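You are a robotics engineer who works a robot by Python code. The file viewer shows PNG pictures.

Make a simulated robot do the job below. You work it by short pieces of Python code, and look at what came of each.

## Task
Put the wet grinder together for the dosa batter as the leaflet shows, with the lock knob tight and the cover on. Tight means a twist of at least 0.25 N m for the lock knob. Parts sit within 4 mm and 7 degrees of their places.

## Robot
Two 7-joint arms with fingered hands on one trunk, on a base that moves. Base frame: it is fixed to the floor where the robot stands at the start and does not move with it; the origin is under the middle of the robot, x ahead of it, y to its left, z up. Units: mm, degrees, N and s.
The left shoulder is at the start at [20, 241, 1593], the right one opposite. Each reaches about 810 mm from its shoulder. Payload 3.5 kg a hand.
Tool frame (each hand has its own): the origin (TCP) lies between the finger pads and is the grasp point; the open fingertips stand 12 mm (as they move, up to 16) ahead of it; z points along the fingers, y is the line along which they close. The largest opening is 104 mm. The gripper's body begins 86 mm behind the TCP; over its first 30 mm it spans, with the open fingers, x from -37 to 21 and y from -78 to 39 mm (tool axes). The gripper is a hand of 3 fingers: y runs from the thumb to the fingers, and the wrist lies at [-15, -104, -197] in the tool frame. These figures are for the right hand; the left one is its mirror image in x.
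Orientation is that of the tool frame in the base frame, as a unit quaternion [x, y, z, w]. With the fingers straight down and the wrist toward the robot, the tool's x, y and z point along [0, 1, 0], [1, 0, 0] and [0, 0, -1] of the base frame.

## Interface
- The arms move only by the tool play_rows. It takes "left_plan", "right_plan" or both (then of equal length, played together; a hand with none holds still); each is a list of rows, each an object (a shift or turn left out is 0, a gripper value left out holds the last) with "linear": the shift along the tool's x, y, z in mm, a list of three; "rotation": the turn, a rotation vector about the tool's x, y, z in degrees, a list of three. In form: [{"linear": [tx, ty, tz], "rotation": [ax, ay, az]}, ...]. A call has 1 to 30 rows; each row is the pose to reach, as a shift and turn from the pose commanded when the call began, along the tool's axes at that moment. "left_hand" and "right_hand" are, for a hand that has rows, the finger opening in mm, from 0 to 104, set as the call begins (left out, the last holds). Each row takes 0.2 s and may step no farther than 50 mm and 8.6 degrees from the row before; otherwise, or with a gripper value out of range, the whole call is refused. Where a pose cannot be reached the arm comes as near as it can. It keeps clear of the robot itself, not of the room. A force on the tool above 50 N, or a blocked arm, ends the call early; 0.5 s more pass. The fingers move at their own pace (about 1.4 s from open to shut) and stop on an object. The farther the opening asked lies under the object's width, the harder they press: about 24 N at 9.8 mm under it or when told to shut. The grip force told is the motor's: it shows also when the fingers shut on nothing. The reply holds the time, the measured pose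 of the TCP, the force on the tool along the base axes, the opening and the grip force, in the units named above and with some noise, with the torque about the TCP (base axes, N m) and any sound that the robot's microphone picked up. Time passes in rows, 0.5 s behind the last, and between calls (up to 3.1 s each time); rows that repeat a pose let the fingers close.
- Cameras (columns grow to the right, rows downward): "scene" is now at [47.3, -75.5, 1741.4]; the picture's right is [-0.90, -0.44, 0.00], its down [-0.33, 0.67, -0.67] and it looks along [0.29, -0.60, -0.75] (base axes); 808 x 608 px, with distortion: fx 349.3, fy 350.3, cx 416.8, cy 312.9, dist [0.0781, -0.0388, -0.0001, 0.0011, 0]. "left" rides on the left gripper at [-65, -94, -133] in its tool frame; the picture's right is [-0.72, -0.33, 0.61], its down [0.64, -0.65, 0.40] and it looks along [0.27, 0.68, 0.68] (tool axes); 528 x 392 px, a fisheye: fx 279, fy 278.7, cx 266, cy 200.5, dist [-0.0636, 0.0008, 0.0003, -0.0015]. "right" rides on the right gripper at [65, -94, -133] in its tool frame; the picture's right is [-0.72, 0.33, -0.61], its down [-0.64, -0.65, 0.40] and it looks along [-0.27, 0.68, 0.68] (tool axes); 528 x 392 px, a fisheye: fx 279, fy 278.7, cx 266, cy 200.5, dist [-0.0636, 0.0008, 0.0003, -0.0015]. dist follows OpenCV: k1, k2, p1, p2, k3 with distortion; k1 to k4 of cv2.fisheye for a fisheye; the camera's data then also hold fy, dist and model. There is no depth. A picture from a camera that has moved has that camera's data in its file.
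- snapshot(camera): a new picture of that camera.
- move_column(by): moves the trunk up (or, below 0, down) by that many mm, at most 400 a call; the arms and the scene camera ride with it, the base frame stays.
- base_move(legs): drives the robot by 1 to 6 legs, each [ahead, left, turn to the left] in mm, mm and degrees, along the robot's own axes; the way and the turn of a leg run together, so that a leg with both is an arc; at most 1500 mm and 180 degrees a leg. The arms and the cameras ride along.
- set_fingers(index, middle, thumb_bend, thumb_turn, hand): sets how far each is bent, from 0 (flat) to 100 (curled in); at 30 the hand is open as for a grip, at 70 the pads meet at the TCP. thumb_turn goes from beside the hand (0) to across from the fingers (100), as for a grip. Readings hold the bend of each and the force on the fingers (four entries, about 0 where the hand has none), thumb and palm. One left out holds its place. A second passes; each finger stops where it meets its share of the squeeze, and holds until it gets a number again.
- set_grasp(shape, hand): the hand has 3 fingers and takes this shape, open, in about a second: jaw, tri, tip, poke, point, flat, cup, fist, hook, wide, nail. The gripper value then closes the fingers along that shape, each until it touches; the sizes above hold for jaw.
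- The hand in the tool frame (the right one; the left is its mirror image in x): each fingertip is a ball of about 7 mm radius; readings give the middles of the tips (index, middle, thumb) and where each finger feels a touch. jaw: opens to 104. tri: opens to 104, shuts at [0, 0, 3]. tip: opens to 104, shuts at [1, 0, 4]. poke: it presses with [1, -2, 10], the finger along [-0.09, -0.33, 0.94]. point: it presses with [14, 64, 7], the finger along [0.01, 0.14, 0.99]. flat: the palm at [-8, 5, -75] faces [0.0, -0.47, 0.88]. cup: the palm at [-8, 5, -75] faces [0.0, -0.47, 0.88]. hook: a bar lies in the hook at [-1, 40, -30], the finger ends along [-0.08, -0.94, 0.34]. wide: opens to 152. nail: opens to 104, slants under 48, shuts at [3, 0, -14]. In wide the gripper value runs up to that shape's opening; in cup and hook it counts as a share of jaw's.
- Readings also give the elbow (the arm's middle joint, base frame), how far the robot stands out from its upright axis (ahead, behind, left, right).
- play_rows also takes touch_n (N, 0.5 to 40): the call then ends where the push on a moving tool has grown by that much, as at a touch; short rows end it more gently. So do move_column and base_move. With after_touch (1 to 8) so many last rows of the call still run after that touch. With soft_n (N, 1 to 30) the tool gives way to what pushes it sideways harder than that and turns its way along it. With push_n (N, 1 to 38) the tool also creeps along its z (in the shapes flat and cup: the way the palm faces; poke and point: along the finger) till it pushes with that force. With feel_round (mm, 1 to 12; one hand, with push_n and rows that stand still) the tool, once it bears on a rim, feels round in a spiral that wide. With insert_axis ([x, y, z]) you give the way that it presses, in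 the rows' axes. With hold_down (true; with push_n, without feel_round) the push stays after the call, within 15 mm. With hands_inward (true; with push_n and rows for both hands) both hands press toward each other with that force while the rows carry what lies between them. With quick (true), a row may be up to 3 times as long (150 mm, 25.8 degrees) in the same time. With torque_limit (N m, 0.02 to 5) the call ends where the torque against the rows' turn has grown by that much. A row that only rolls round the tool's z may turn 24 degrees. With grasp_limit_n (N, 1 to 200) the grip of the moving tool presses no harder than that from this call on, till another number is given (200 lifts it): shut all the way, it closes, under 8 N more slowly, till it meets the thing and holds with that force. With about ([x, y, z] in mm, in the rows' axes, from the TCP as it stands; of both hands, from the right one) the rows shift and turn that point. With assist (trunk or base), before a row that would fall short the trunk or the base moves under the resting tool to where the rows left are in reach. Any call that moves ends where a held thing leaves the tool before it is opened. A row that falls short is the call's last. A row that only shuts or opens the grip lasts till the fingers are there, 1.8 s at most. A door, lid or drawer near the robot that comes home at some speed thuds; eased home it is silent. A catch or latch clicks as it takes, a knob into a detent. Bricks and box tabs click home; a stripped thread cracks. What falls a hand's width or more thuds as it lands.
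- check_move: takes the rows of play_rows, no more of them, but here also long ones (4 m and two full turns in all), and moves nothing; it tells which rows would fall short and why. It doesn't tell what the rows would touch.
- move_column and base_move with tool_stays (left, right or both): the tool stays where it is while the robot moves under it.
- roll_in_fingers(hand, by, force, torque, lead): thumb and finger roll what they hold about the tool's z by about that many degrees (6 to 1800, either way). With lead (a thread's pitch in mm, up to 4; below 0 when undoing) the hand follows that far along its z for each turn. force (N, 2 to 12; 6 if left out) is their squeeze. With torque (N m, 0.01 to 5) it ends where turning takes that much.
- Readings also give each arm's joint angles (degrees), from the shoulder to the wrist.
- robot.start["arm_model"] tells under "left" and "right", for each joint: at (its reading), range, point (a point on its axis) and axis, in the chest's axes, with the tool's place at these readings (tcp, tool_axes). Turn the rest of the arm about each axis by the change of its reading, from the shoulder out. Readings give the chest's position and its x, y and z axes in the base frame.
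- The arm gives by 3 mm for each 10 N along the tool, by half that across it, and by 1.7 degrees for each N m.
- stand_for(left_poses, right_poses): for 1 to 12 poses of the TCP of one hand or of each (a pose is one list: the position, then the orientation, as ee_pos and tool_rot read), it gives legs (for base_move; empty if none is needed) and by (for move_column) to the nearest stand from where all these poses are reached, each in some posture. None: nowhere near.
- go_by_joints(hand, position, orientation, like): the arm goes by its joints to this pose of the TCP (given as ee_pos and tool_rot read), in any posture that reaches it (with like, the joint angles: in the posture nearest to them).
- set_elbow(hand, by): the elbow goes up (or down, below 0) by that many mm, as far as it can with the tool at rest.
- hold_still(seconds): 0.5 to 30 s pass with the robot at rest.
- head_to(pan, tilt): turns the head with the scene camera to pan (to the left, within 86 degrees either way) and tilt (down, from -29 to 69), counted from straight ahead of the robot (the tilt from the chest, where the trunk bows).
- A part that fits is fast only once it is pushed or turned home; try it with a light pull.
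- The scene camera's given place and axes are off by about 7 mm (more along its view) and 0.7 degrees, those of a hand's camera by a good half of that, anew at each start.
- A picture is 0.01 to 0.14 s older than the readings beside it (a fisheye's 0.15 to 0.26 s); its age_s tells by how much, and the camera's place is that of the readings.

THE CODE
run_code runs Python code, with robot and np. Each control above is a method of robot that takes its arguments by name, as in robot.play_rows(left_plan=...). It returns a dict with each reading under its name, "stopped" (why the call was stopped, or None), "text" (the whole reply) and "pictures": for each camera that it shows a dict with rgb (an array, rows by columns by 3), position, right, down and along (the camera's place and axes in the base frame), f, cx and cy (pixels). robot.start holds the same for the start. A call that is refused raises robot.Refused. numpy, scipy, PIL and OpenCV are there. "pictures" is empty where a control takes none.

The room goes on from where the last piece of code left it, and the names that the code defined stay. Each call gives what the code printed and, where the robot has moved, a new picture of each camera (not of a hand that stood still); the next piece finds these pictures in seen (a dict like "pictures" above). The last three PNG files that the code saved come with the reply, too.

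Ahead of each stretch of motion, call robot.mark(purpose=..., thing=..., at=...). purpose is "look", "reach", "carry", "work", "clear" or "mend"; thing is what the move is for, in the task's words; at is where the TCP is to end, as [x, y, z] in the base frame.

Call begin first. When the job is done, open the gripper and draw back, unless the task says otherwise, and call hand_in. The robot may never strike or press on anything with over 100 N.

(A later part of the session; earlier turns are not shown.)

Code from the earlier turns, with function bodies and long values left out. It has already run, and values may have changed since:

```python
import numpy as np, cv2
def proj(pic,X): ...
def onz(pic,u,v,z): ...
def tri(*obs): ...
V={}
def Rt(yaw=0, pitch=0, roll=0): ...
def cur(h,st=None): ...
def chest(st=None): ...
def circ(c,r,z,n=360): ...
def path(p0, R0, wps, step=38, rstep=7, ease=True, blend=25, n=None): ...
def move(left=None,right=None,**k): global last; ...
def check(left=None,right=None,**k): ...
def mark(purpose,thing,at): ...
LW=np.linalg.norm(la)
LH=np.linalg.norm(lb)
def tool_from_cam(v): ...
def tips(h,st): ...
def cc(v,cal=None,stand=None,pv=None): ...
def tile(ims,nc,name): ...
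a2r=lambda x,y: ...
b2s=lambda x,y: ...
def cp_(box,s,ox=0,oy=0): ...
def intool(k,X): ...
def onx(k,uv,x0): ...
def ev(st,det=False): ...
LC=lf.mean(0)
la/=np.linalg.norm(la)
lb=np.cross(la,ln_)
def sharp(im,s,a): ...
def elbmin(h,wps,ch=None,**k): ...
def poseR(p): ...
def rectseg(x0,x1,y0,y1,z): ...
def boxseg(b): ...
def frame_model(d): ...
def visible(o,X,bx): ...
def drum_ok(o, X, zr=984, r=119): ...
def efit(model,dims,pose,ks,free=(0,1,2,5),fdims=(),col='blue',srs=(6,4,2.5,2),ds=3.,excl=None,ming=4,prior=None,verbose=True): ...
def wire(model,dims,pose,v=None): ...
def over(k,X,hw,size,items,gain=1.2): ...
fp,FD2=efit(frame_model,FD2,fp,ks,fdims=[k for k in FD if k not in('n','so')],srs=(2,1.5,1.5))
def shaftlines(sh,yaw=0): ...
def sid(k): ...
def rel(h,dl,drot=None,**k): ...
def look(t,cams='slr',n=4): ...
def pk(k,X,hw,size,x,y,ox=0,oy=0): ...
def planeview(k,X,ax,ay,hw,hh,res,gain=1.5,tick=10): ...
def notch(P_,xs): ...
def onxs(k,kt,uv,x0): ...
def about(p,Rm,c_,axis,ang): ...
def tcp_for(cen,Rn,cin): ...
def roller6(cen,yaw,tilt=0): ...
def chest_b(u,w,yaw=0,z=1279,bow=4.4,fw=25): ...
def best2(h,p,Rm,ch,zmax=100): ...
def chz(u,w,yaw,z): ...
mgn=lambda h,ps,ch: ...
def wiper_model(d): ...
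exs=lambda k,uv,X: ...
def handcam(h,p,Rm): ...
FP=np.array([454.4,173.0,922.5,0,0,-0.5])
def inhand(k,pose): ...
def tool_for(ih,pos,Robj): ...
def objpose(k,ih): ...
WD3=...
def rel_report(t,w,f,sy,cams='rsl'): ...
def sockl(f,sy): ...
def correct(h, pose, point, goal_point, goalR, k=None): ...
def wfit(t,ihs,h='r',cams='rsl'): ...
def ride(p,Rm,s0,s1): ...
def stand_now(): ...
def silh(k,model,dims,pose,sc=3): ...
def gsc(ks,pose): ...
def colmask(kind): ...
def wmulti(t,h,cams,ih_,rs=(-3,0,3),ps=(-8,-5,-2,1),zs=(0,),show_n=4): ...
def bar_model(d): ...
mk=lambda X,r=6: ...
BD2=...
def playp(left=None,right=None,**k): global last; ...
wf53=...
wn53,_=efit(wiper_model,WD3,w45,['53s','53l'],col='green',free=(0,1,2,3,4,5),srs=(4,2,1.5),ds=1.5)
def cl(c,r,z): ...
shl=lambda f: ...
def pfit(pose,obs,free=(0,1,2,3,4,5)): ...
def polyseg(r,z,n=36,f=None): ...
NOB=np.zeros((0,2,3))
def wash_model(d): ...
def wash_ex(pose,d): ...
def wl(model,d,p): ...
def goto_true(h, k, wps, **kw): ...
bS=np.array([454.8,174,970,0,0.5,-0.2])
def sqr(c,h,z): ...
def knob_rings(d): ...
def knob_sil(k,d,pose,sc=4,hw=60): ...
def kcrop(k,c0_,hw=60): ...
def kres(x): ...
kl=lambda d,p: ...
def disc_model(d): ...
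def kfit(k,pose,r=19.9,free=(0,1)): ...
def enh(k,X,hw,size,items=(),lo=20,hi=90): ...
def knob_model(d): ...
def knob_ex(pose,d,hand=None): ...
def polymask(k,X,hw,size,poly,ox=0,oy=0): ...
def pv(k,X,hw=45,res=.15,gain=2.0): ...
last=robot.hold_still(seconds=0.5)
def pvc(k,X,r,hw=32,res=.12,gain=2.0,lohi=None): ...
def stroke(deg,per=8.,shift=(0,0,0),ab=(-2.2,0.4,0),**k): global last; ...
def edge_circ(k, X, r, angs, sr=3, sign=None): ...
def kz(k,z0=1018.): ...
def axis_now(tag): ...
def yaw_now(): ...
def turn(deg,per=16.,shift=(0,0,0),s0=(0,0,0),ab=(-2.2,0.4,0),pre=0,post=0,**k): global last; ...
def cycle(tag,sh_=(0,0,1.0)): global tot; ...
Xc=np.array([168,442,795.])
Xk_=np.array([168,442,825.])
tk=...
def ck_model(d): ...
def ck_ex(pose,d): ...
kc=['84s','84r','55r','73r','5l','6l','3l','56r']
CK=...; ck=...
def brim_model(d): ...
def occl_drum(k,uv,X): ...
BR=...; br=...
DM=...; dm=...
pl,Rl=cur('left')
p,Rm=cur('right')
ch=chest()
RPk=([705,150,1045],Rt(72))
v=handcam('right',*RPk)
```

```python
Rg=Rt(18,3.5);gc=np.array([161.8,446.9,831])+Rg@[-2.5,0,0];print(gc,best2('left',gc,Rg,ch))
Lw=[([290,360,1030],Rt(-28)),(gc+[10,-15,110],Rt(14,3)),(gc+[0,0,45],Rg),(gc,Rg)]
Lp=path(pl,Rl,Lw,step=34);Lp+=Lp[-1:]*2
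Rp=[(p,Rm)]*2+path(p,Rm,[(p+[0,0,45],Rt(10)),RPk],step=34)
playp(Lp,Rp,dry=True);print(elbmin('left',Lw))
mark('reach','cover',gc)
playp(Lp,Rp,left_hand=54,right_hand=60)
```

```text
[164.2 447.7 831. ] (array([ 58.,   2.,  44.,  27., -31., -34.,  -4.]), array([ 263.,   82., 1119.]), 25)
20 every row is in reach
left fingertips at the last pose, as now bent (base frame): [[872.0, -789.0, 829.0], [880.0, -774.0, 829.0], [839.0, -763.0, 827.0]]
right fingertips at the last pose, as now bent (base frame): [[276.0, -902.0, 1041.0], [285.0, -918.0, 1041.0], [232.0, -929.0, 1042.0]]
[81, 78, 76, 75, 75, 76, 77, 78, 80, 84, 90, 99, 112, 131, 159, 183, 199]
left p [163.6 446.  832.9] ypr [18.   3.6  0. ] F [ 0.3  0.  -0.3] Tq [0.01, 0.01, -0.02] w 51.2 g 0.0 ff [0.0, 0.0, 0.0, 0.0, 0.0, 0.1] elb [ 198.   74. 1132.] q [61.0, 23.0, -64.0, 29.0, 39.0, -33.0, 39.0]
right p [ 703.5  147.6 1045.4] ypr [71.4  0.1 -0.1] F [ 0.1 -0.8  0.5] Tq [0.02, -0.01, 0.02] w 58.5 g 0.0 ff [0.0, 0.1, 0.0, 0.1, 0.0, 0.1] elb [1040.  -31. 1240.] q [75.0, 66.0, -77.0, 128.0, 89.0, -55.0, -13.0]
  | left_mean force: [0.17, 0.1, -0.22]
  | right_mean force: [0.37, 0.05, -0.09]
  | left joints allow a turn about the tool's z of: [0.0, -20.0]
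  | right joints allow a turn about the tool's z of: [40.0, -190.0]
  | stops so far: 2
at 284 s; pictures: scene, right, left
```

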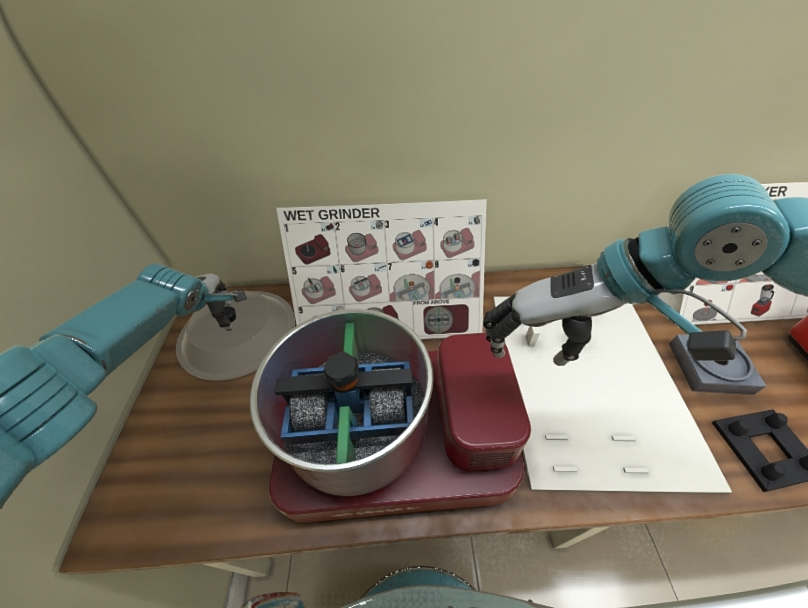

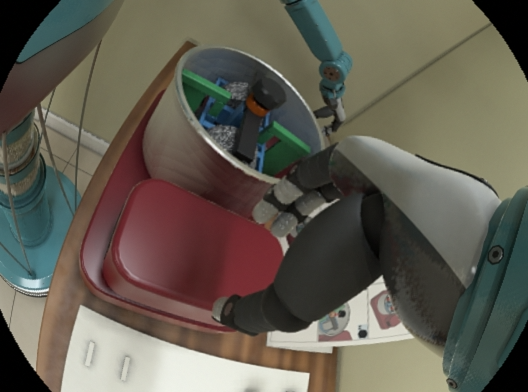

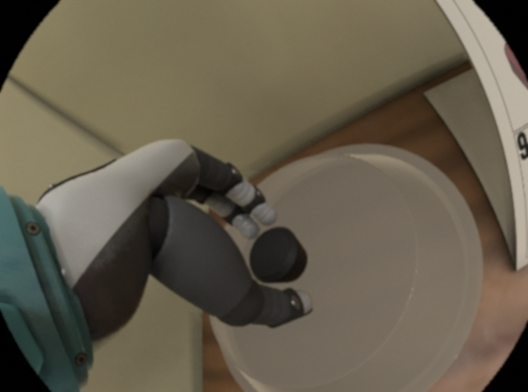

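```python
look('85',n=8)
pc,Rc=tool_from_cam(V['85l']);print(pc)
ck2,_=efit(ck_model,CK,ck,['85l','6l','5l'],col='dark',free=(0,1,2),srs=(4,3,2,1.5),ds=1.5,excl=ck_ex(ck,CK));print(inhand('85l',ck2)[0])
ck3,CK3=efit(ck_model,CK,ck,['85l'],col='dark',free=(0,1),fdims=('r1','r2','h'),srs=(4,3,2,1.5),ds=1.5,excl=ck_ex(ck,CK));print(inhand('85l',ck3)[0])
f85,_=efit(frame_model,FD2,FP,['85s','85r'],free=(0,1,2,3,4,5),srs=(4,2,1.5))
b85,_=efit(bar_model,BD2,bS,['85s','85r'],col='dark2',free=(0,1,2,3,4,5),srs=(3,2,1.5),ds=1.5,ming=2)
wf85,_=efit(wiper_model,WD3,wf53,['85s','85r'],col='green',free=(0,1,2,3,4,5),srs=(3,2,1.5),ds=1.5)
wn85,_=efit(wiper_model,WD3,wn53,['85s','85r'],col='green',free=(0,1,2,3,4,5),srs=(3,2,1.5),ds=1.5)
X=np.array([454.5,174,965])
tile([over('85s',X,80,700,[],gain=1.6),over('85r',X,80,700,[],gain=1.6),over('85l',ck[:3]+[0,0,-10],50,700,[wl(ck_model,CK,ck2)],gain=1.8),over('85l',ck[:3]+[30,0,-50],160,700,[wl(brim_model,BR,br),wl(brim_model,DM,dm)],gain=1.3)],2,'a.png')
```

```text
[163.3 445.4 832.3]
pose [162.11, 446.58, 835.73, 0.0, 0.0, 0.0] {'85l': (54, 0.55), '6l': (55, 0.11), '5l': (55, 0.08)} {}
[ 0.8  1.7 -3.3]
pose [162.33, 446.71, 835.48, 0.0, 0.0, 0.0] {'85l': (57, 0.29)} {'r1': 18.4, 'r2': 13.9, 'h': 21.7}
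[ 0.5  1.8 -3.1]
pose [454.53, 171.41, 922.91, 0.37, 0.21, -0.76] {'85s': (342, 0.19), '85r': (189, 0.28)} {}
pose [454.21, 172.76, 971.1, -0.2, -0.15, -1.43] {'85s': (572, 0.3), '85r': (375, 0.55)} {}
pose [455.88, 215.47, 965.41, 0.56, -3.49, -89.56] {'85s': (164, 0.35), '85r': (326, 0.27)} {}
pose [454.55, 128.14, 964.7, -0.33, -3.32, 89.28] {'85s': (238, 0.32), '85r': (240, 0.34)} {}
at 284 s; pictures: a.png
```

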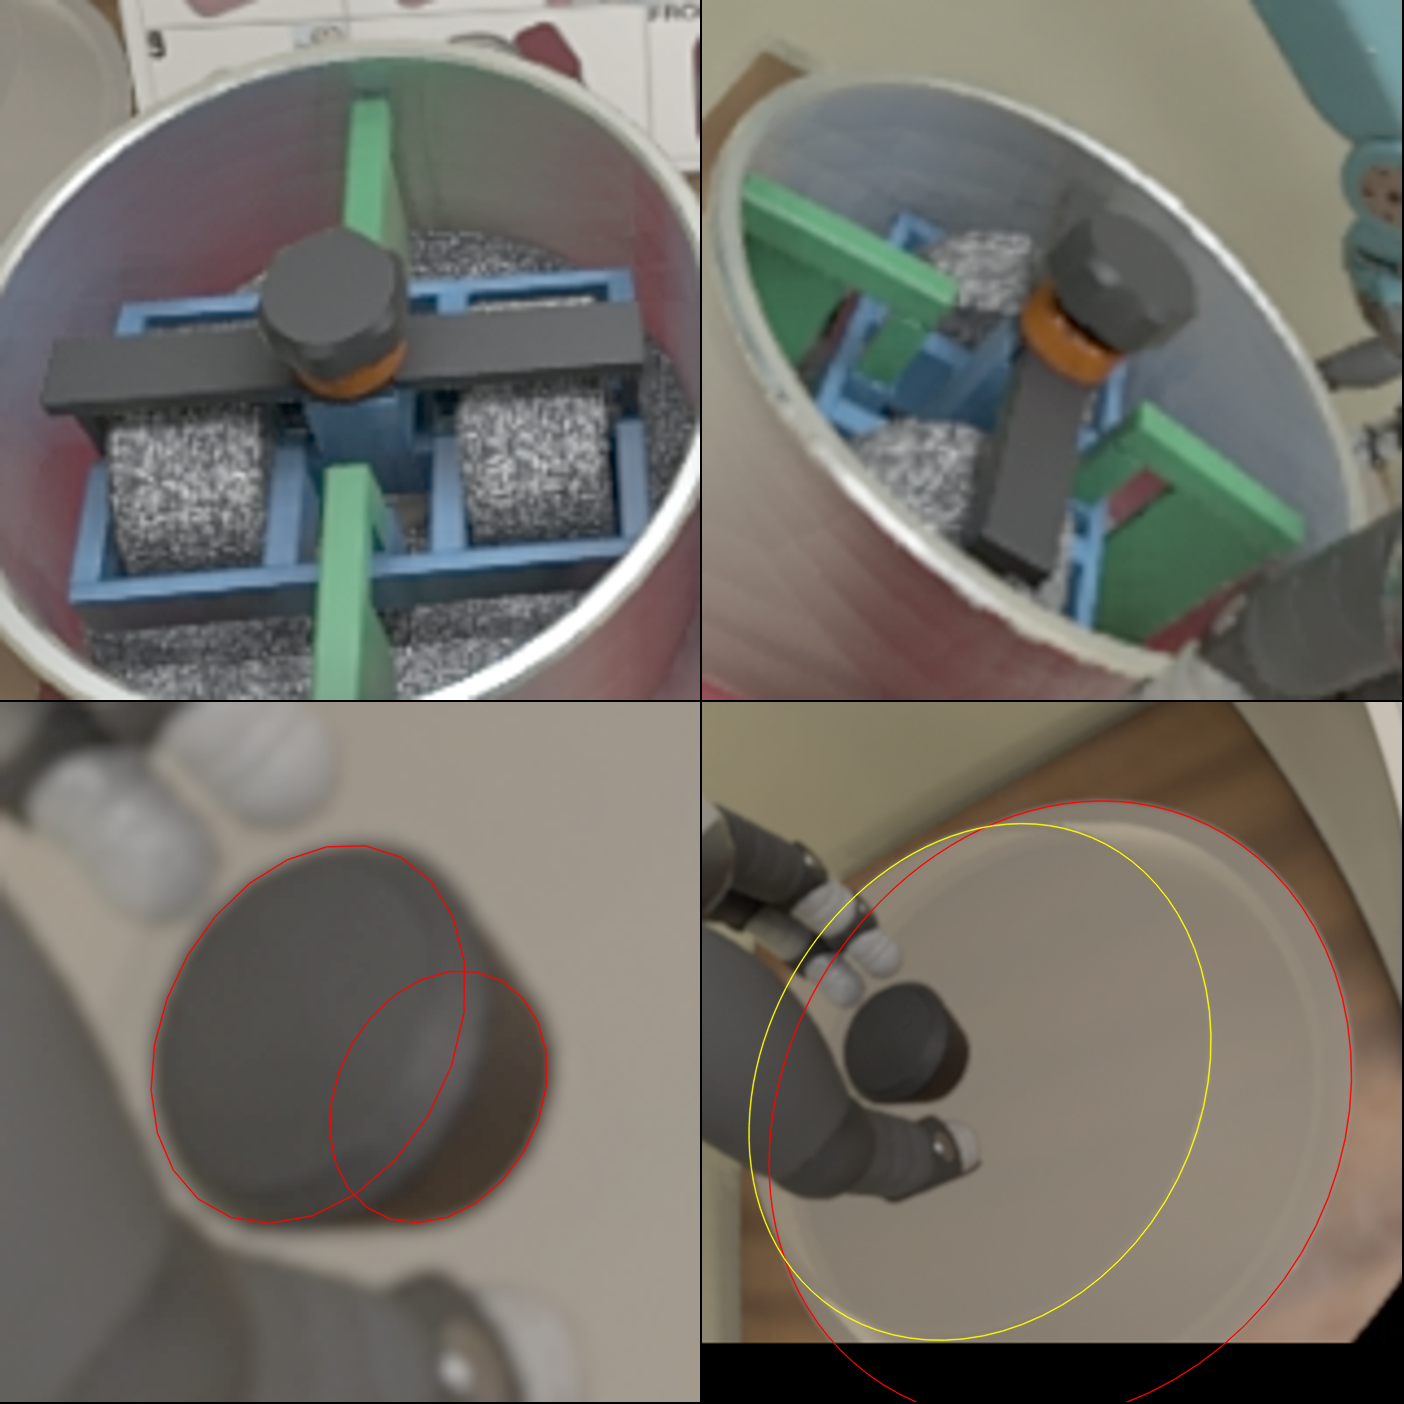

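```python
rel('left',[[1.4,1.7,-3.5]],n=1,hold=5,left_hand=22.5)
print(last['left_fingertips'])
look('86','ls',n=6);pc,Rc=tool_from_cam(V['86l']);print(pc)
br2,_=efit(brim_model,BR,br,['86l'],col='any',free=(0,1),srs=(4,3,2,1.5),ds=4,excl=lambda k,uv,X:(uv[:,0]<290)&(uv[:,1]<330))
ihC=inhand('86l',np.r_[br2[:2],767.7,0,0,0]);print(ihC[0])
tile([over('86l',ck[:3]+[0,0,-10],50,600,[wl(ck_model,CK,ck2)],gain=1.8),over('86l',ck[:3]+[30,0,-50],160,600,[wl(brim_model,BR,br2),wl(brim_model,DM,dm)],gain=1.3)],2,'a.png')
```

```text
left p [165.6 446.9 827.1] ypr [18.   3.6  0. ] F [-0.4 -0.6  0. ] Tq [-0.0, 0.01, 0.02] w 30.3 g 14.0 ff [7.7, 3.9, 0.0, 0.0, 11.9, 0.0] elb [ 209.   78. 1134.] q [61.0, 21.0, -64.0, 25.0, 40.0, -32.0, 37.0]
  | left_mean force: [-0.19, 0.3, 0.3]
  | left_touch: [[-4.2, 17.9, 1.3], [8.7, 18.1, 1.7], [1.1, -14.8, 0.5]]
  | right_mean force: [0.12, -0.05, 0.16]
  | left joints allow a turn about the tool's z of: [0.0, -10.0]
  | stops so far: 2
[[-5.7, 21.7, 3.2], [11.3, 21.7, 3.0], [0.0, -20.6, 2.5]]
[166.1 446.4 827.5]
pose [162.03, 448.43, 767.66, 0.0, 0.0, 0.0] {'86l': (84, 0.14)} {}
[ 3.1 -0.7 59.9]
at 285 s; pictures: scene, left, a.png
```

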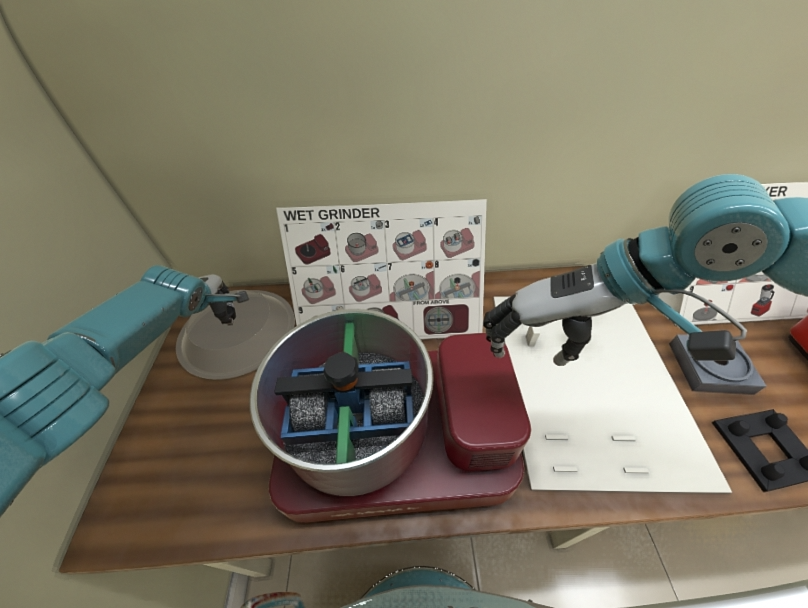

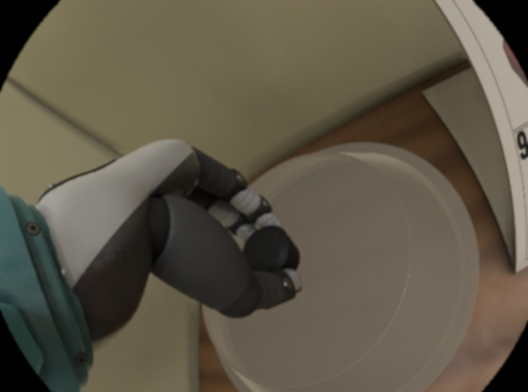

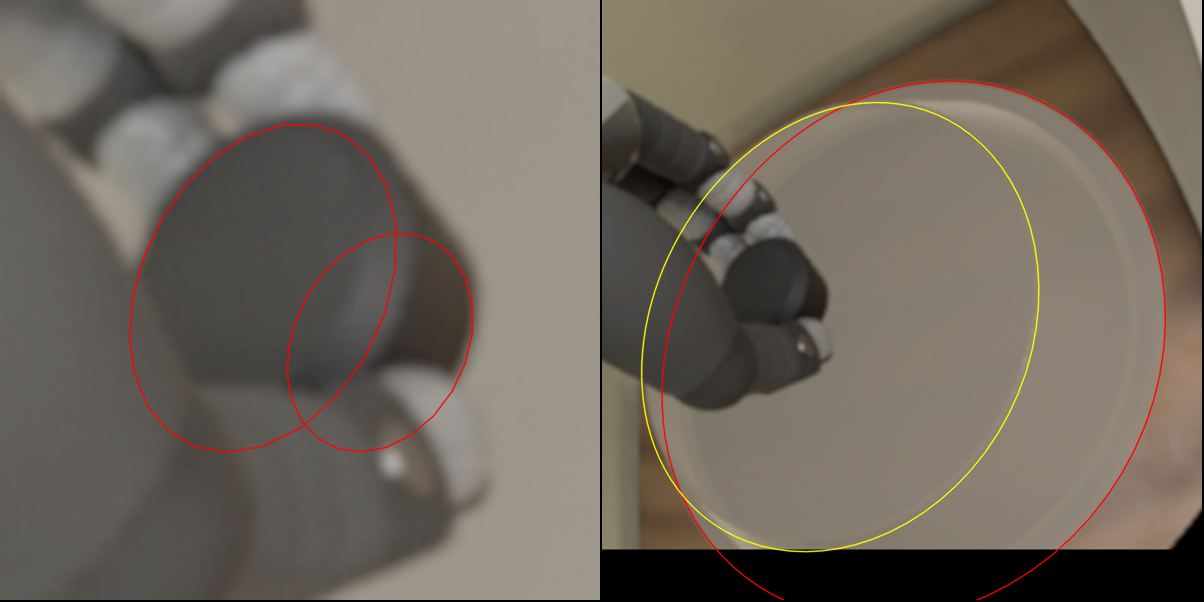

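```python
pl,Rl=cur('left');ihC=(np.array([2.8,-1.3,60.]),inhand('86l',np.r_[br2[:2],767.7,0,0,0])[1])
Rf_=Rt(-45,3.6);pt=np.array([454.5,174.0,1001])-Rf_@ihC[0];print(pt)
Lw=[(pl+[3,-5,75],Rl),([215,392,1060],Rt(15,3.6)),([290,322,1097],Rt(0,3.6)),(pt+[-12,10,36],Rt(-42,3.6)),(pt,Rf_)]
check(left=Lw,step=32);print(elbmin('left',Lw,step=32))
for q,Rq in path(pl,Rl,Lw,step=32):
    c_=q+Rq@ihC[0];lw=385+(c_[2]-758)*148/272
    print(c_.round(0),'drum gap',round(np.hypot(*(c_[:2]-[454.5,174]))-256),'lip z',round(c_[2]-9),'leaflet gap',round(np.hypot(max(315-c_[0],0),lw-c_[1])-129))
```

```text
[ 454.7  170.3 1061. ]
21 rows: every row is in reach
left fingertips at the last pose, as now bent (base frame): [[451.0, -787.0, 1061.0], [468.0, -789.0, 1061.0], [459.0, -746.0, 1059.0]]
[177, 151, 131, 115, 102, 92, 85, 79, 73, 68, 64, 61, 59, 58, 59, 62, 66, 73, 80, 84, 86]
[163. 447. 784.] drum gap 144 lip z 775 leaflet gap 31
[164. 445. 815.] drum gap 141 lip z 806 leaflet gap 25
[167. 441. 845.] drum gap 136 lip z 836 leaflet gap 19
[174. 433. 874.] drum gap 126 lip z 865 leaflet gap 12
[183. 425. 902.] drum gap 114 lip z 893 leaflet gap 9
[191. 416. 930.] drum gap 101 lip z 921 leaflet gap 10
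[200. 407. 959.] drum gap 89 lip z 950 leaflet gap 16
[209. 397. 986.] drum gap 76 lip z 977 leaflet gap 26
[ 224.  383. 1005.] drum gap 55 lip z 996 leaflet gap 35
[ 245.  363. 1016.] drum gap 27 lip z 1007 leaflet gap 48
[ 266.  344. 1027.] drum gap -2 lip z 1018 leaflet gap 65
[ 288.  324. 1035.] drum gap -32 lip z 1026 leaflet gap 84
[ 310.  303. 1037.] drum gap -62 lip z 1028 leaflet gap 104
[ 333.  283. 1037.] drum gap -93 lip z 1028 leaflet gap 125
[ 356.  262. 1037.] drum gap -124 lip z 1028 leaflet gap 146
[ 379.  241. 1037.] drum gap -155 lip z 1028 leaflet gap 167
[ 402.  220. 1037.] drum gap -186 lip z 1028 leaflet gap 188
[ 425.  199. 1037.] drum gap -217 lip z 1028 leaflet gap 208
[ 443.  183. 1026.] drum gap -242 lip z 1017 leaflet gap 219
[ 452.  176. 1010.] drum gap -252 lip z 1001 leaflet gap 216
[ 455.  174. 1001.] drum gap -256 lip z 992 leaflet gap 214
at 285 s; pictures: scene
```

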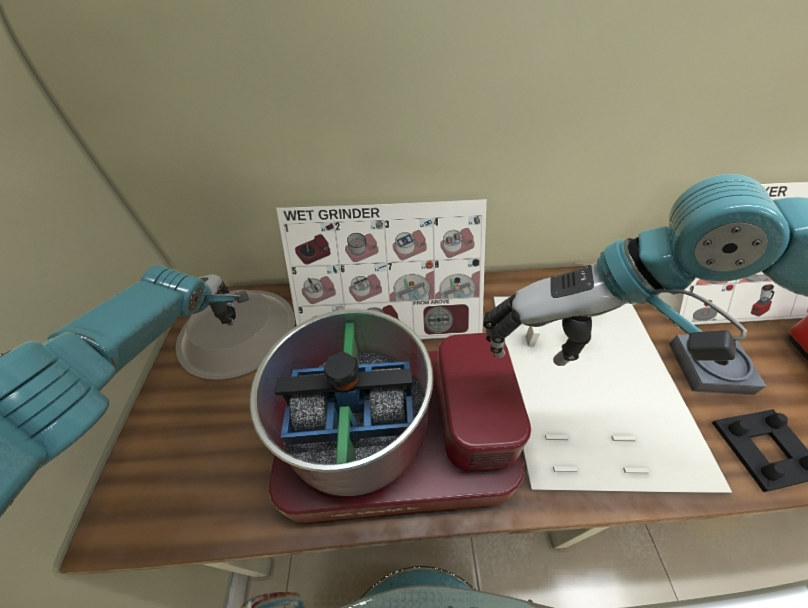

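```python
Rf_=Rt(-25,3.6);pt=np.array([454.5,174.0,1001])-Rf_@ihC[0];print(pt)
Lw=[(pl+[-2,-6,45],Rl),([170,385,930],Rt(22,3.6)),([232,360,1062],Rt(24,3.6)),([305,305,1097],Rt(18,3.6)),(pt+[-12,10,36],Rt(-21,3.6)),(pt,Rf_)]
check(left=Lw,step=32);print(elbmin('left',Lw,step=32))
for q,Rq in path(pl,Rl,Lw,step=32)[:14]:
    c_=q+Rq@ihC[0];lw=385+(c_[2]-758)*148/272
    print(c_.round(0),'drum gap',round(np.hypot(*(c_[:2]-[454.5,174]))-256),'lip z',round(c_[2]-9),'leaflet gap',round(np.hypot(max(315-c_[0],0),lw-c_[1])-129))
print(onz(cc('85s'),*pk('85s',np.array([160,447,760.]),10,20,10,10)[1:],760))
for uv_ in [(186,287),(60,572)]: print(onz(cc('85s'),*uv_,758))
print(LC,la,lb,LW,LH)
```

```text
[ 456.   170.6 1061. ]
21 rows: every row is in reach
left fingertips at the last pose, as now bent (base frame): [[458.0, -789.0, 1061.0], [474.0, -785.0, 1061.0], [451.0, -748.0, 1059.0]]
[175, 142, 114, 92, 80, 76, 74, 74, 76, 77, 78, 81, 84, 83, 85, 88, 93, 101, 108, 112, 113]
[161. 446. 784.] drum gap 144 lip z 775 leaflet gap 32
[161. 438. 812.] drum gap 139 lip z 803 leaflet gap 27
[163. 420. 835.] drum gap 126 lip z 826 leaflet gap 23
[165. 399. 858.] drum gap 110 lip z 849 leaflet gap 26
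[173. 385. 882.] drum gap 96 lip z 873 leaflet gap 29
[185. 379. 909.] drum gap 83 lip z 900 leaflet gap 28
[198. 374. 936.] drum gap 69 lip z 927 leaflet gap 31
[210. 368. 963.] drum gap 56 lip z 954 leaflet gap 37
[224. 362. 990.] drum gap 42 lip z 981 leaflet gap 45
[ 242.  351. 1008.] drum gap 20 lip z 999 leaflet gap 56
[ 265.  334. 1019.] drum gap -8 lip z 1010 leaflet gap 71
[ 287.  317. 1030.] drum gap -36 lip z 1021 leaflet gap 89
[ 310.  299. 1036.] drum gap -66 lip z 1027 leaflet gap 109
[ 333.  279. 1037.] drum gap -96 lip z 1028 leaflet gap 129
[157.6 448.6 760. ]
[ -8.6 614.2 758. ]
[ -3.    8.2 758. ]
[519.2 460.5 894. ] [ 1. -0.  0.] [ 0.  -0.5 -0.9] 419.1191954563761 295.3171346197168
at 285 s; pictures: scene
```

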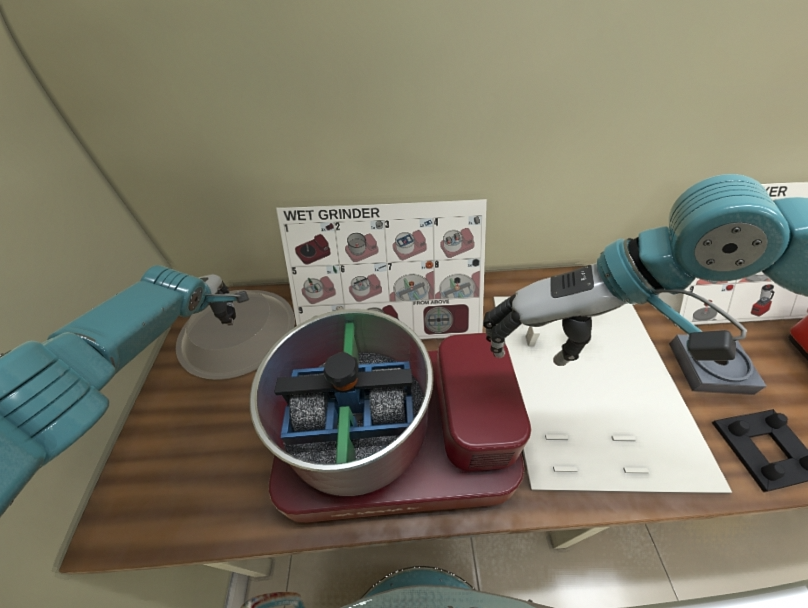

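```python
Lw=[(pl+[-6,-6,45],Rl),([164,385,930],Rt(22,3.6)),([230,360,1064],Rt(24,3.6)),([305,305,1101],Rt(18,3.6)),(pt+[-12,10,40],Rt(-21,3.6)),(pt,Rf_)]
print(elbmin('left',Lw,step=30))
mark('carry','cover',pt)
goto_true('left','86l',Lw,step=30,hold=2)
```

```text
[176, 143, 115, 93, 80, 75, 73, 73, 74, 76, 76, 79, 83, 83, 83, 85, 89, 95, 102, 109, 112, 113]
left p [ 455.3  171.7 1061.3] ypr [-24.8   3.6  -0.1] F [ 0.4 -0.4 -2. ] Tq [0.01, 0.04, 0.0] w 26.5 g 9.6 ff [5.4, 3.9, 0.0, 0.0, 9.2, 0.0] elb [ 126.   55. 1171.] q [66.0, 38.0, -68.0, 137.0, 40.0, -90.0, 62.0]
  | left_mean force: [0.03, 0.18, -2.22]
  | left_touch: [[-3.8, 16.9, 2.0], [10.5, 17.0, 2.3], [1.2, -16.2, 1.7]]
  | right_mean force: [0.29, 0.25, -0.56]
  | left joints allow a turn about the tool's z of: [230.0, -100.0]
  | stops so far: 2
at 290 s; pictures: scene, left
```

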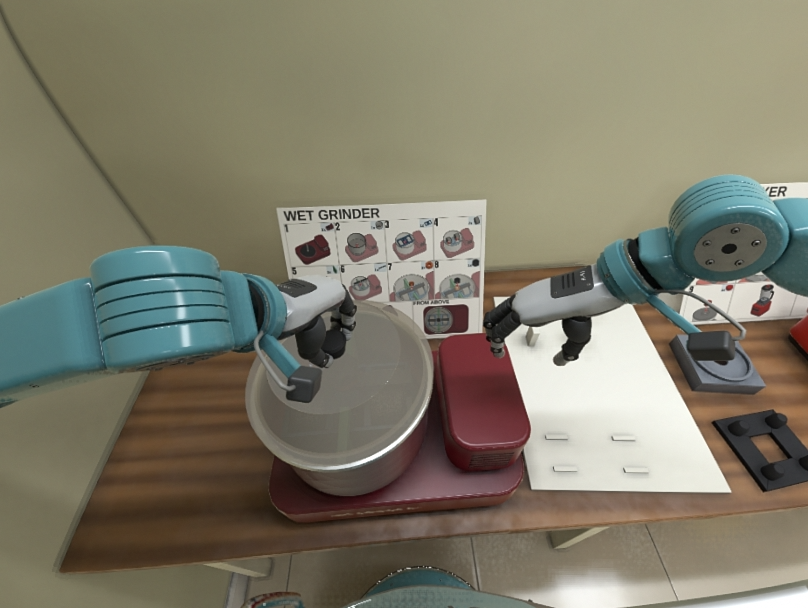

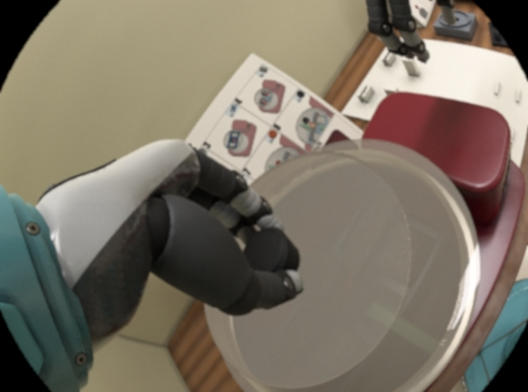

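```python
look('87',n=8);pc,Rc=tool_from_cam(V['87l']);print(pc)
c87=objpose('87l',ihC);print(c87)
def cov_model(d): return np.array(polyseg(d['rb'],0,90)+polyseg(d['rd'],d['hd'],60)),NOB
CV=dict(rb=128.9,rd=85.8,hd=48.3)
rim=np.array([454.5,174.2,979.6,0,0,0]);RM=dict(rb=123.4)
X=np.array([454.5,174,1000])
tile([over(k,X,hw,800,[wl(cov_model,CV,c87),wl(brim_model,RM,rim)],gain=1.4) for k,hw in [('87s',110),('87r',100),('87l',170)]]+[over('87r',X,100,800,[],gain=1.4)],2,'a.png')
```

```text
[ 456.6  172.  1061.9]
[ 455.1  175.2 1001.9   -0.1   -0.3  -42.8]
at 290 s; pictures: a.png
```

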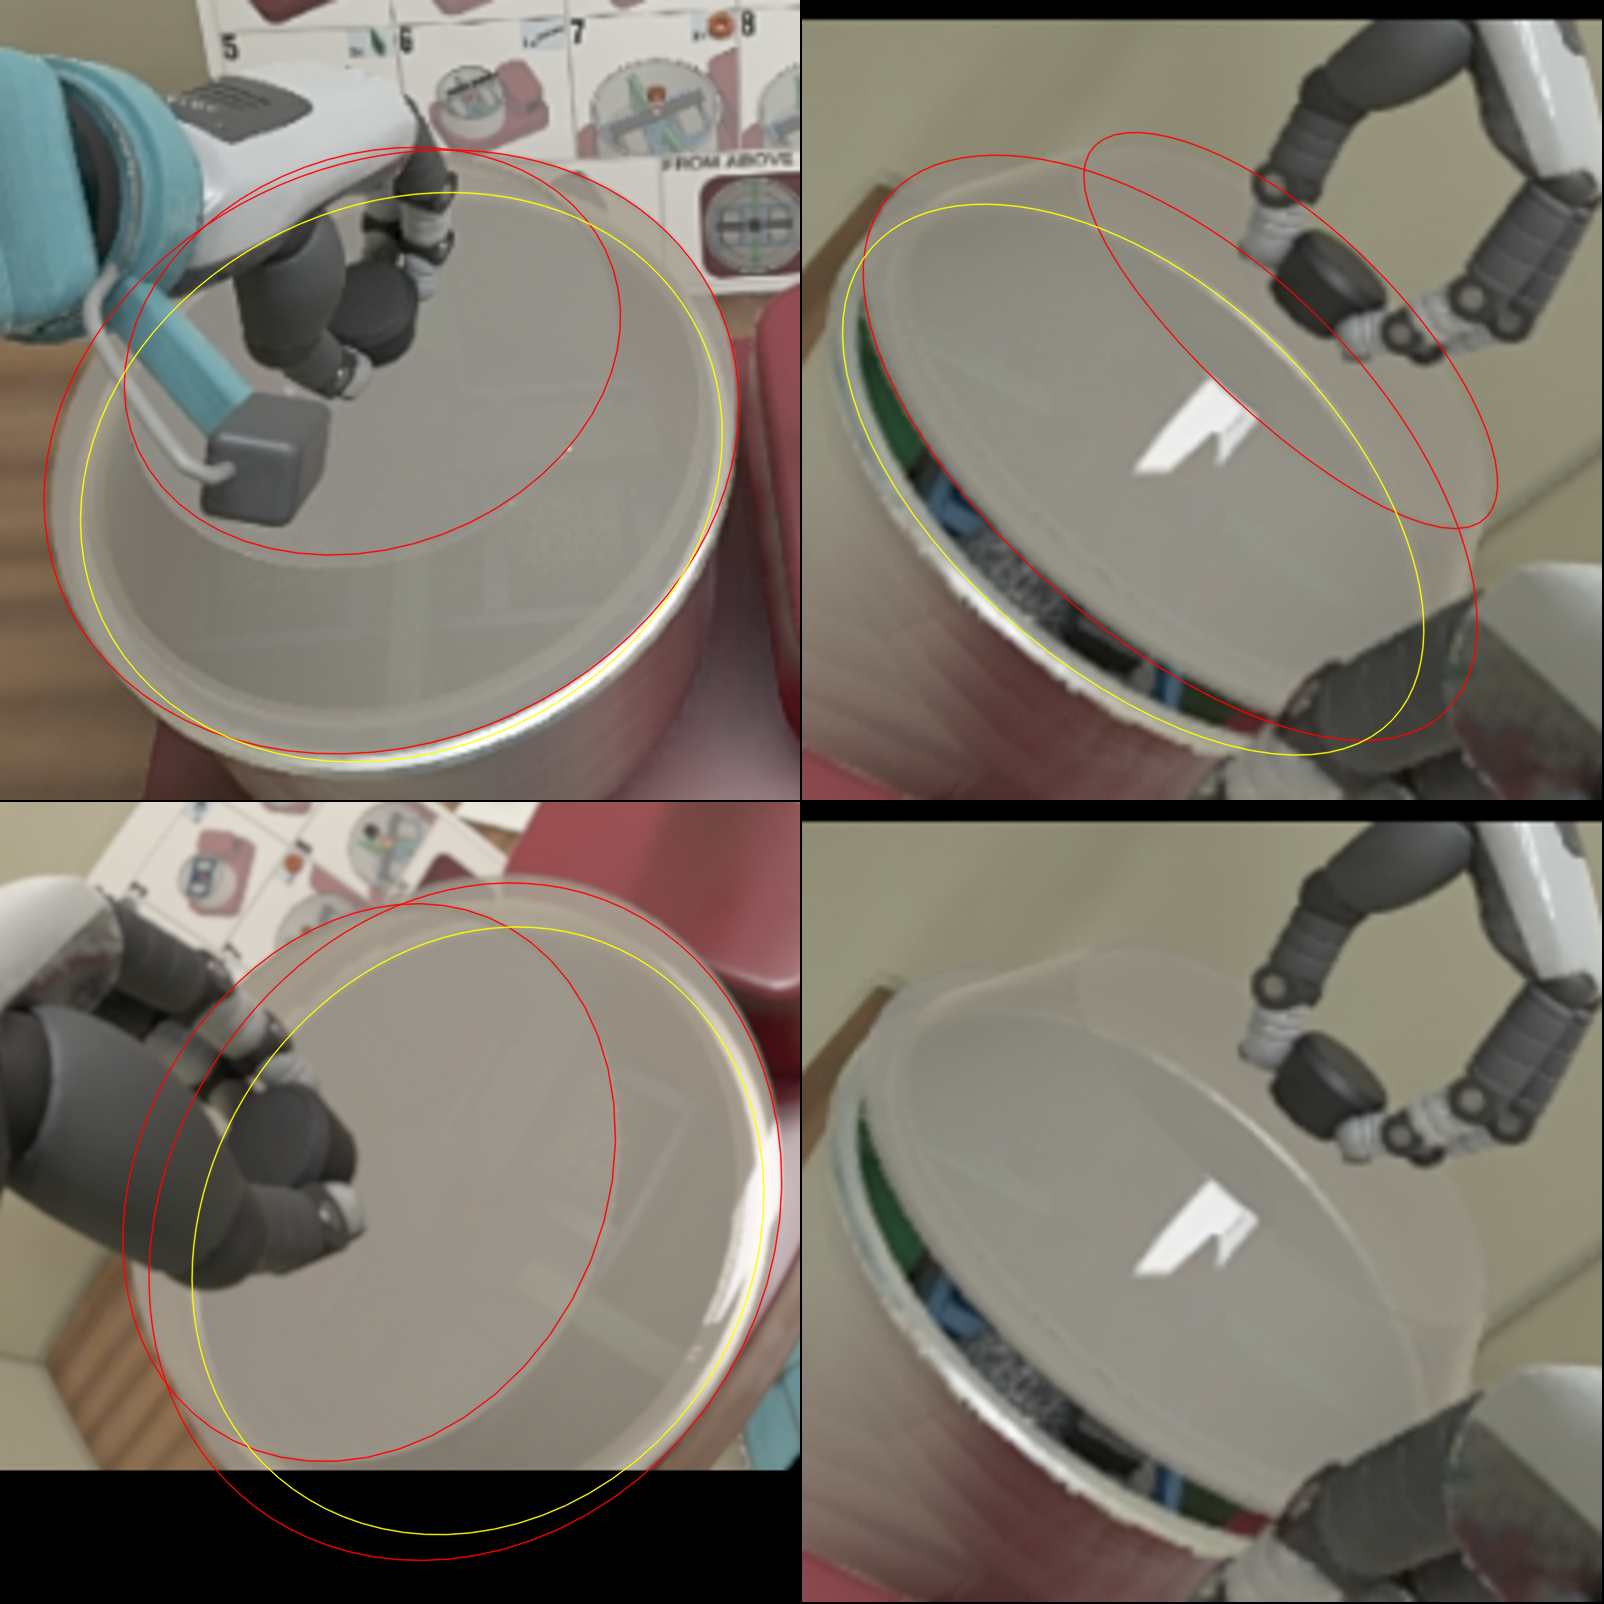

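```python
MK={'87s':polymask('87s',X,110,800,[(0,30),(420,40),(470,160),(450,300),(370,410),(330,520),(200,520),(90,360),(0,350)]),
'87r':lambda uv,X_,Xl,a=polymask('87r',X,100,800,[(1200,800),(1300,670),(1480,560),(1602,560),(1602,800)],802),b=polymask('87r',X,100,800,[(1230,260),(1300,60),(1602,20),(1602,220),(1530,350),(1350,380)],802):a(uv,X_,Xl)|b(uv,X_,Xl),
'87l':polymask('87l',X,170,800,[(0,860),(130,890),(320,1050),(370,1230),(210,1300),(0,1220)],0,802)}
def cex(k,uv,X_):
    e=MK[k](uv,X_,None)
    if k=='87s': e|=(X_[:,2]<1020)&(X_[:,0]>440)&(X_[:,1]<190)   # brim runs along the shiny rim there
    if k=='87l': e|=(X_[:,2]<1020)&(X_[:,1]<130)
    return e
outs=[]
for r0_ in (0,1.5,3):
    q=np.array([455.1,175.2+r0_,1001,r0_,0,0.])
    q,_=efit(cov_model,CV,q,['87s','87r','87l'],col='any',free=(0,1,2,3,4),srs=(4,3,2,1.5),ds=4,excl=cex,ming=1.2);outs.append(q)
c87=outs[1]
tile([over(k,X,hw,600,[wl(cov_model,CV,c87)],gain=1.4) for k,hw in [('87s',110),('87r',100),('87l',170)]],3,'a.png')
# drum rim in the uncovered views, outer silhouette
for k in ['85s','85r','58l','53l','61r','72r']:
    efit(brim_model,dict(rb=127),np.array([454.5,174.2,980.5,0,0,0]),[k],col='any',free=(0,1),fdims=('rb',),srs=(3,2,1.5),ds=4,ming=4)
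```

```text
pose [454.89, 174.95, 998.72, 0.42, -2.38, 0.0] {'87s': (160, 0.37), '87r': (202, 0.31), '87l': (87, 0.6)} {}
pose [455.35, 174.67, 999.12, 0.44, -2.41, 0.0] {'87s': (157, 0.37), '87r': (199, 0.37), '87l': (99, 1.02)} {}
pose [455.82, 175.07, 1000.86, 1.0, -1.84, 0.0] {'87s': (150, 0.57), '87r': (167, 0.45), '87l': (134, 0.59)} {}
pose [454.84, 174.67, 980.5, 0.0, 0.0, 0.0] {'85s': (180, 0.14)} {'rb': 126.6}
pose [455.97, 173.56, 980.5, 0.0, 0.0, 0.0] {'85r': (143, 0.22)} {'rb': 127.3}
pose [456.59, 175.3, 980.5, 0.0, 0.0, 0.0] {'58l': (169, 0.22)} {'rb': 127.9}
pose [455.71, 174.34, 980.5, 0.0, 0.0, 0.0] {'53l': (164, 0.25)} {'rb': 127.8}
pose [455.21, 174.91, 980.5, 0.0, 0.0, 0.0] {'61r': (105, 0.23)} {'rb': 126.9}
pose [454.0, 173.32, 980.5, 0.0, 0.0, 0.0] {'72r': (109, 0.17)} {'rb': 127.6}
at 290 s; pictures: a.png
```

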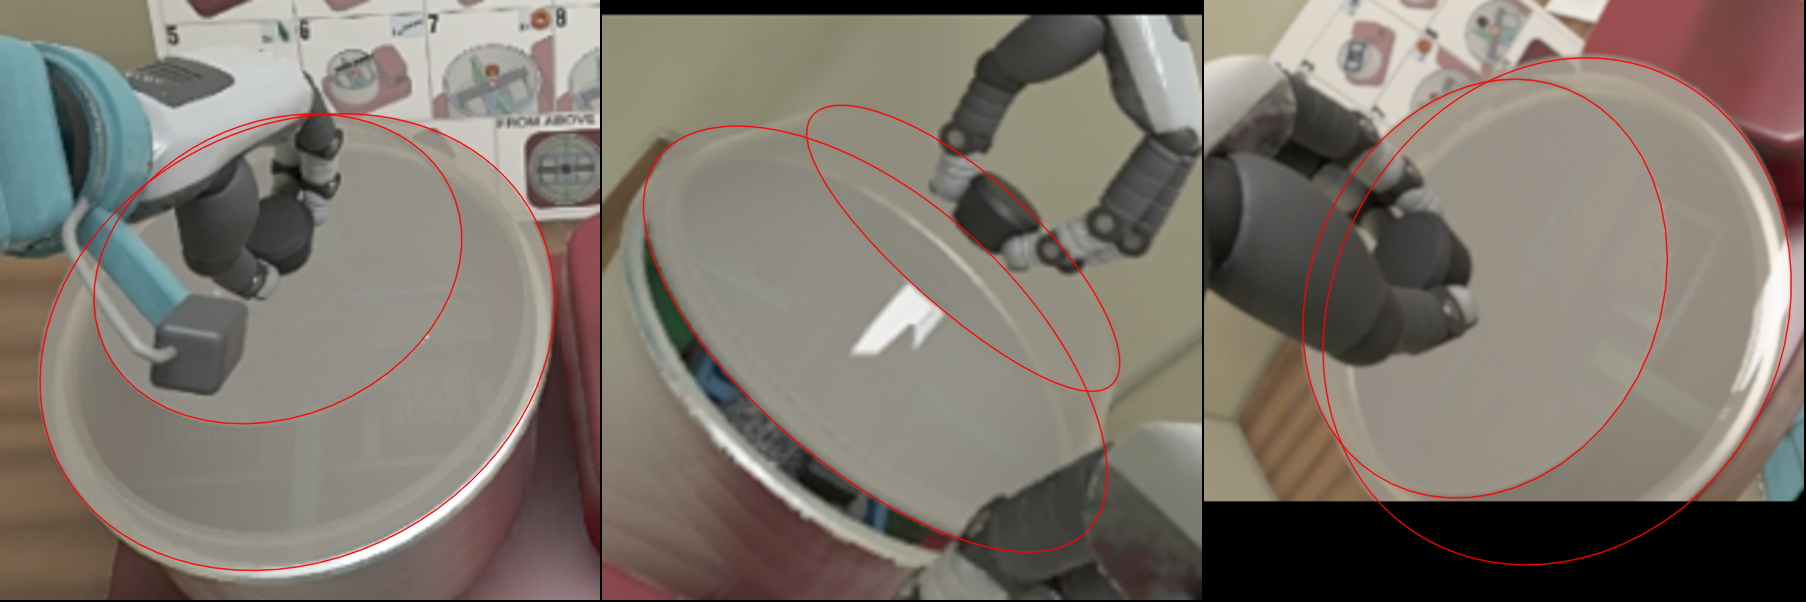

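```python
cp87=np.array([455.2,174.9,999.3,0.6,-2.2,0]);pt,Rn=correct('left',cp87,cp87[:3],[455.1,174.3,996],np.eye(3),'87l');print(pt,cur('left')[0])
mark('carry','cover',pt+[0,0,-12])
move(left=[(pt,Rn),(pt+[0,0,-20],Rn)],step=4,rstep=1.2,blend=1,touch_n=6)
print(last['stopped'],[l for l in last['text'].split('\n') if 'sound' in l or 'hear' in l])
```

```text
[ 457.6  171.7 1057.9] [ 455.3  171.7 1061.3]
STOPPED: stopped in row 9 (left hand): the force on the tool changed by as much as was asked; the commanded pose now lies on the row's line, as far along as the tool got
left p [ 457.8  172.8 1044.6] ypr [-24.9   1.8   1.5] F [ 0.3  0.9 -2.4] Tq [-0.01, -0.02, 0.01] w 27.6 g 9.7 ff [5.5, 4.2, 0.0, 0.0, 10.2, 0.0] elb [ 131.   58. 1166.] q [65.0, 37.0, -70.0, 135.0, 38.0, -90.0, 61.0]
  | left_touch: [[-3.5, 16.1, 2.2], [9.8, 17.0, 1.6], [0.2, -15.0, 2.5]]
  | left joints allow a turn about the tool's z of: [230.0, -100.0]
  | stops so far: 2
  | stopped in row 9 (left hand): the force on the tool changed by as much as was asked; the commanded pose now lies on the row's line, as far along as the tool got
stopped in row 9 (left hand): the force on the tool changed by as much as was asked; the commanded pose now lies on the row's line, as far along as the tool got []
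at 292 s; pictures: scene, left
```

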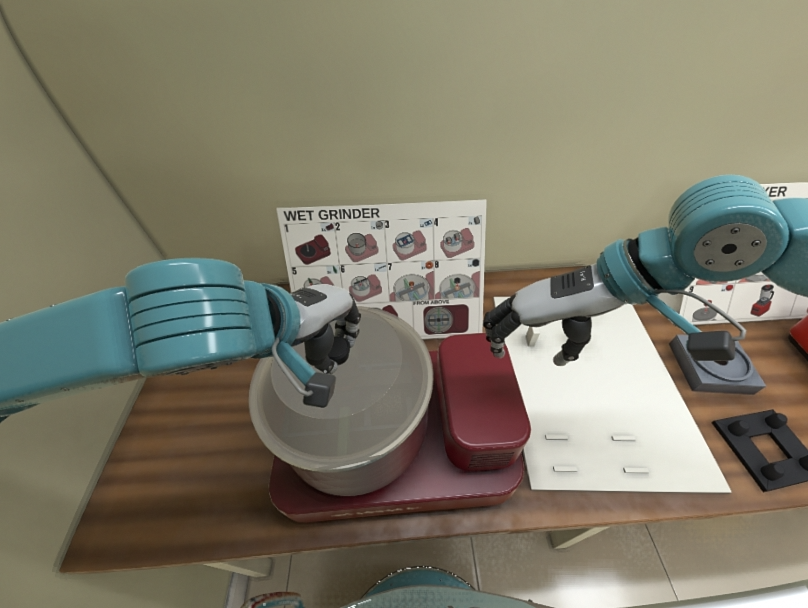

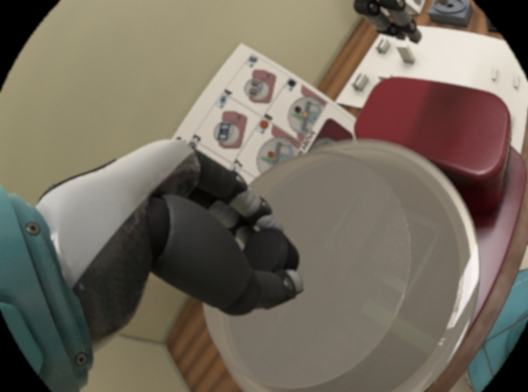

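```python
look('88',n=8);pc,Rc=tool_from_cam(V['88l']);print(pc)
q=objpose('88l',inhand('87l',cp87));print(q)
X=np.array([454.5,174,990])
tile([over(k,X,hw,800,it,gain=1.4) for it in ([wl(cov_model,CV,q)],[]) for k,hw in [('88s',110),('88r',100)]],2,'a.png')
```

```text
[ 457.   172.9 1044.3]
[453.5 175.1 981.8  -0.1  -0.3  -0. ]
at 292 s; pictures: a.png
```

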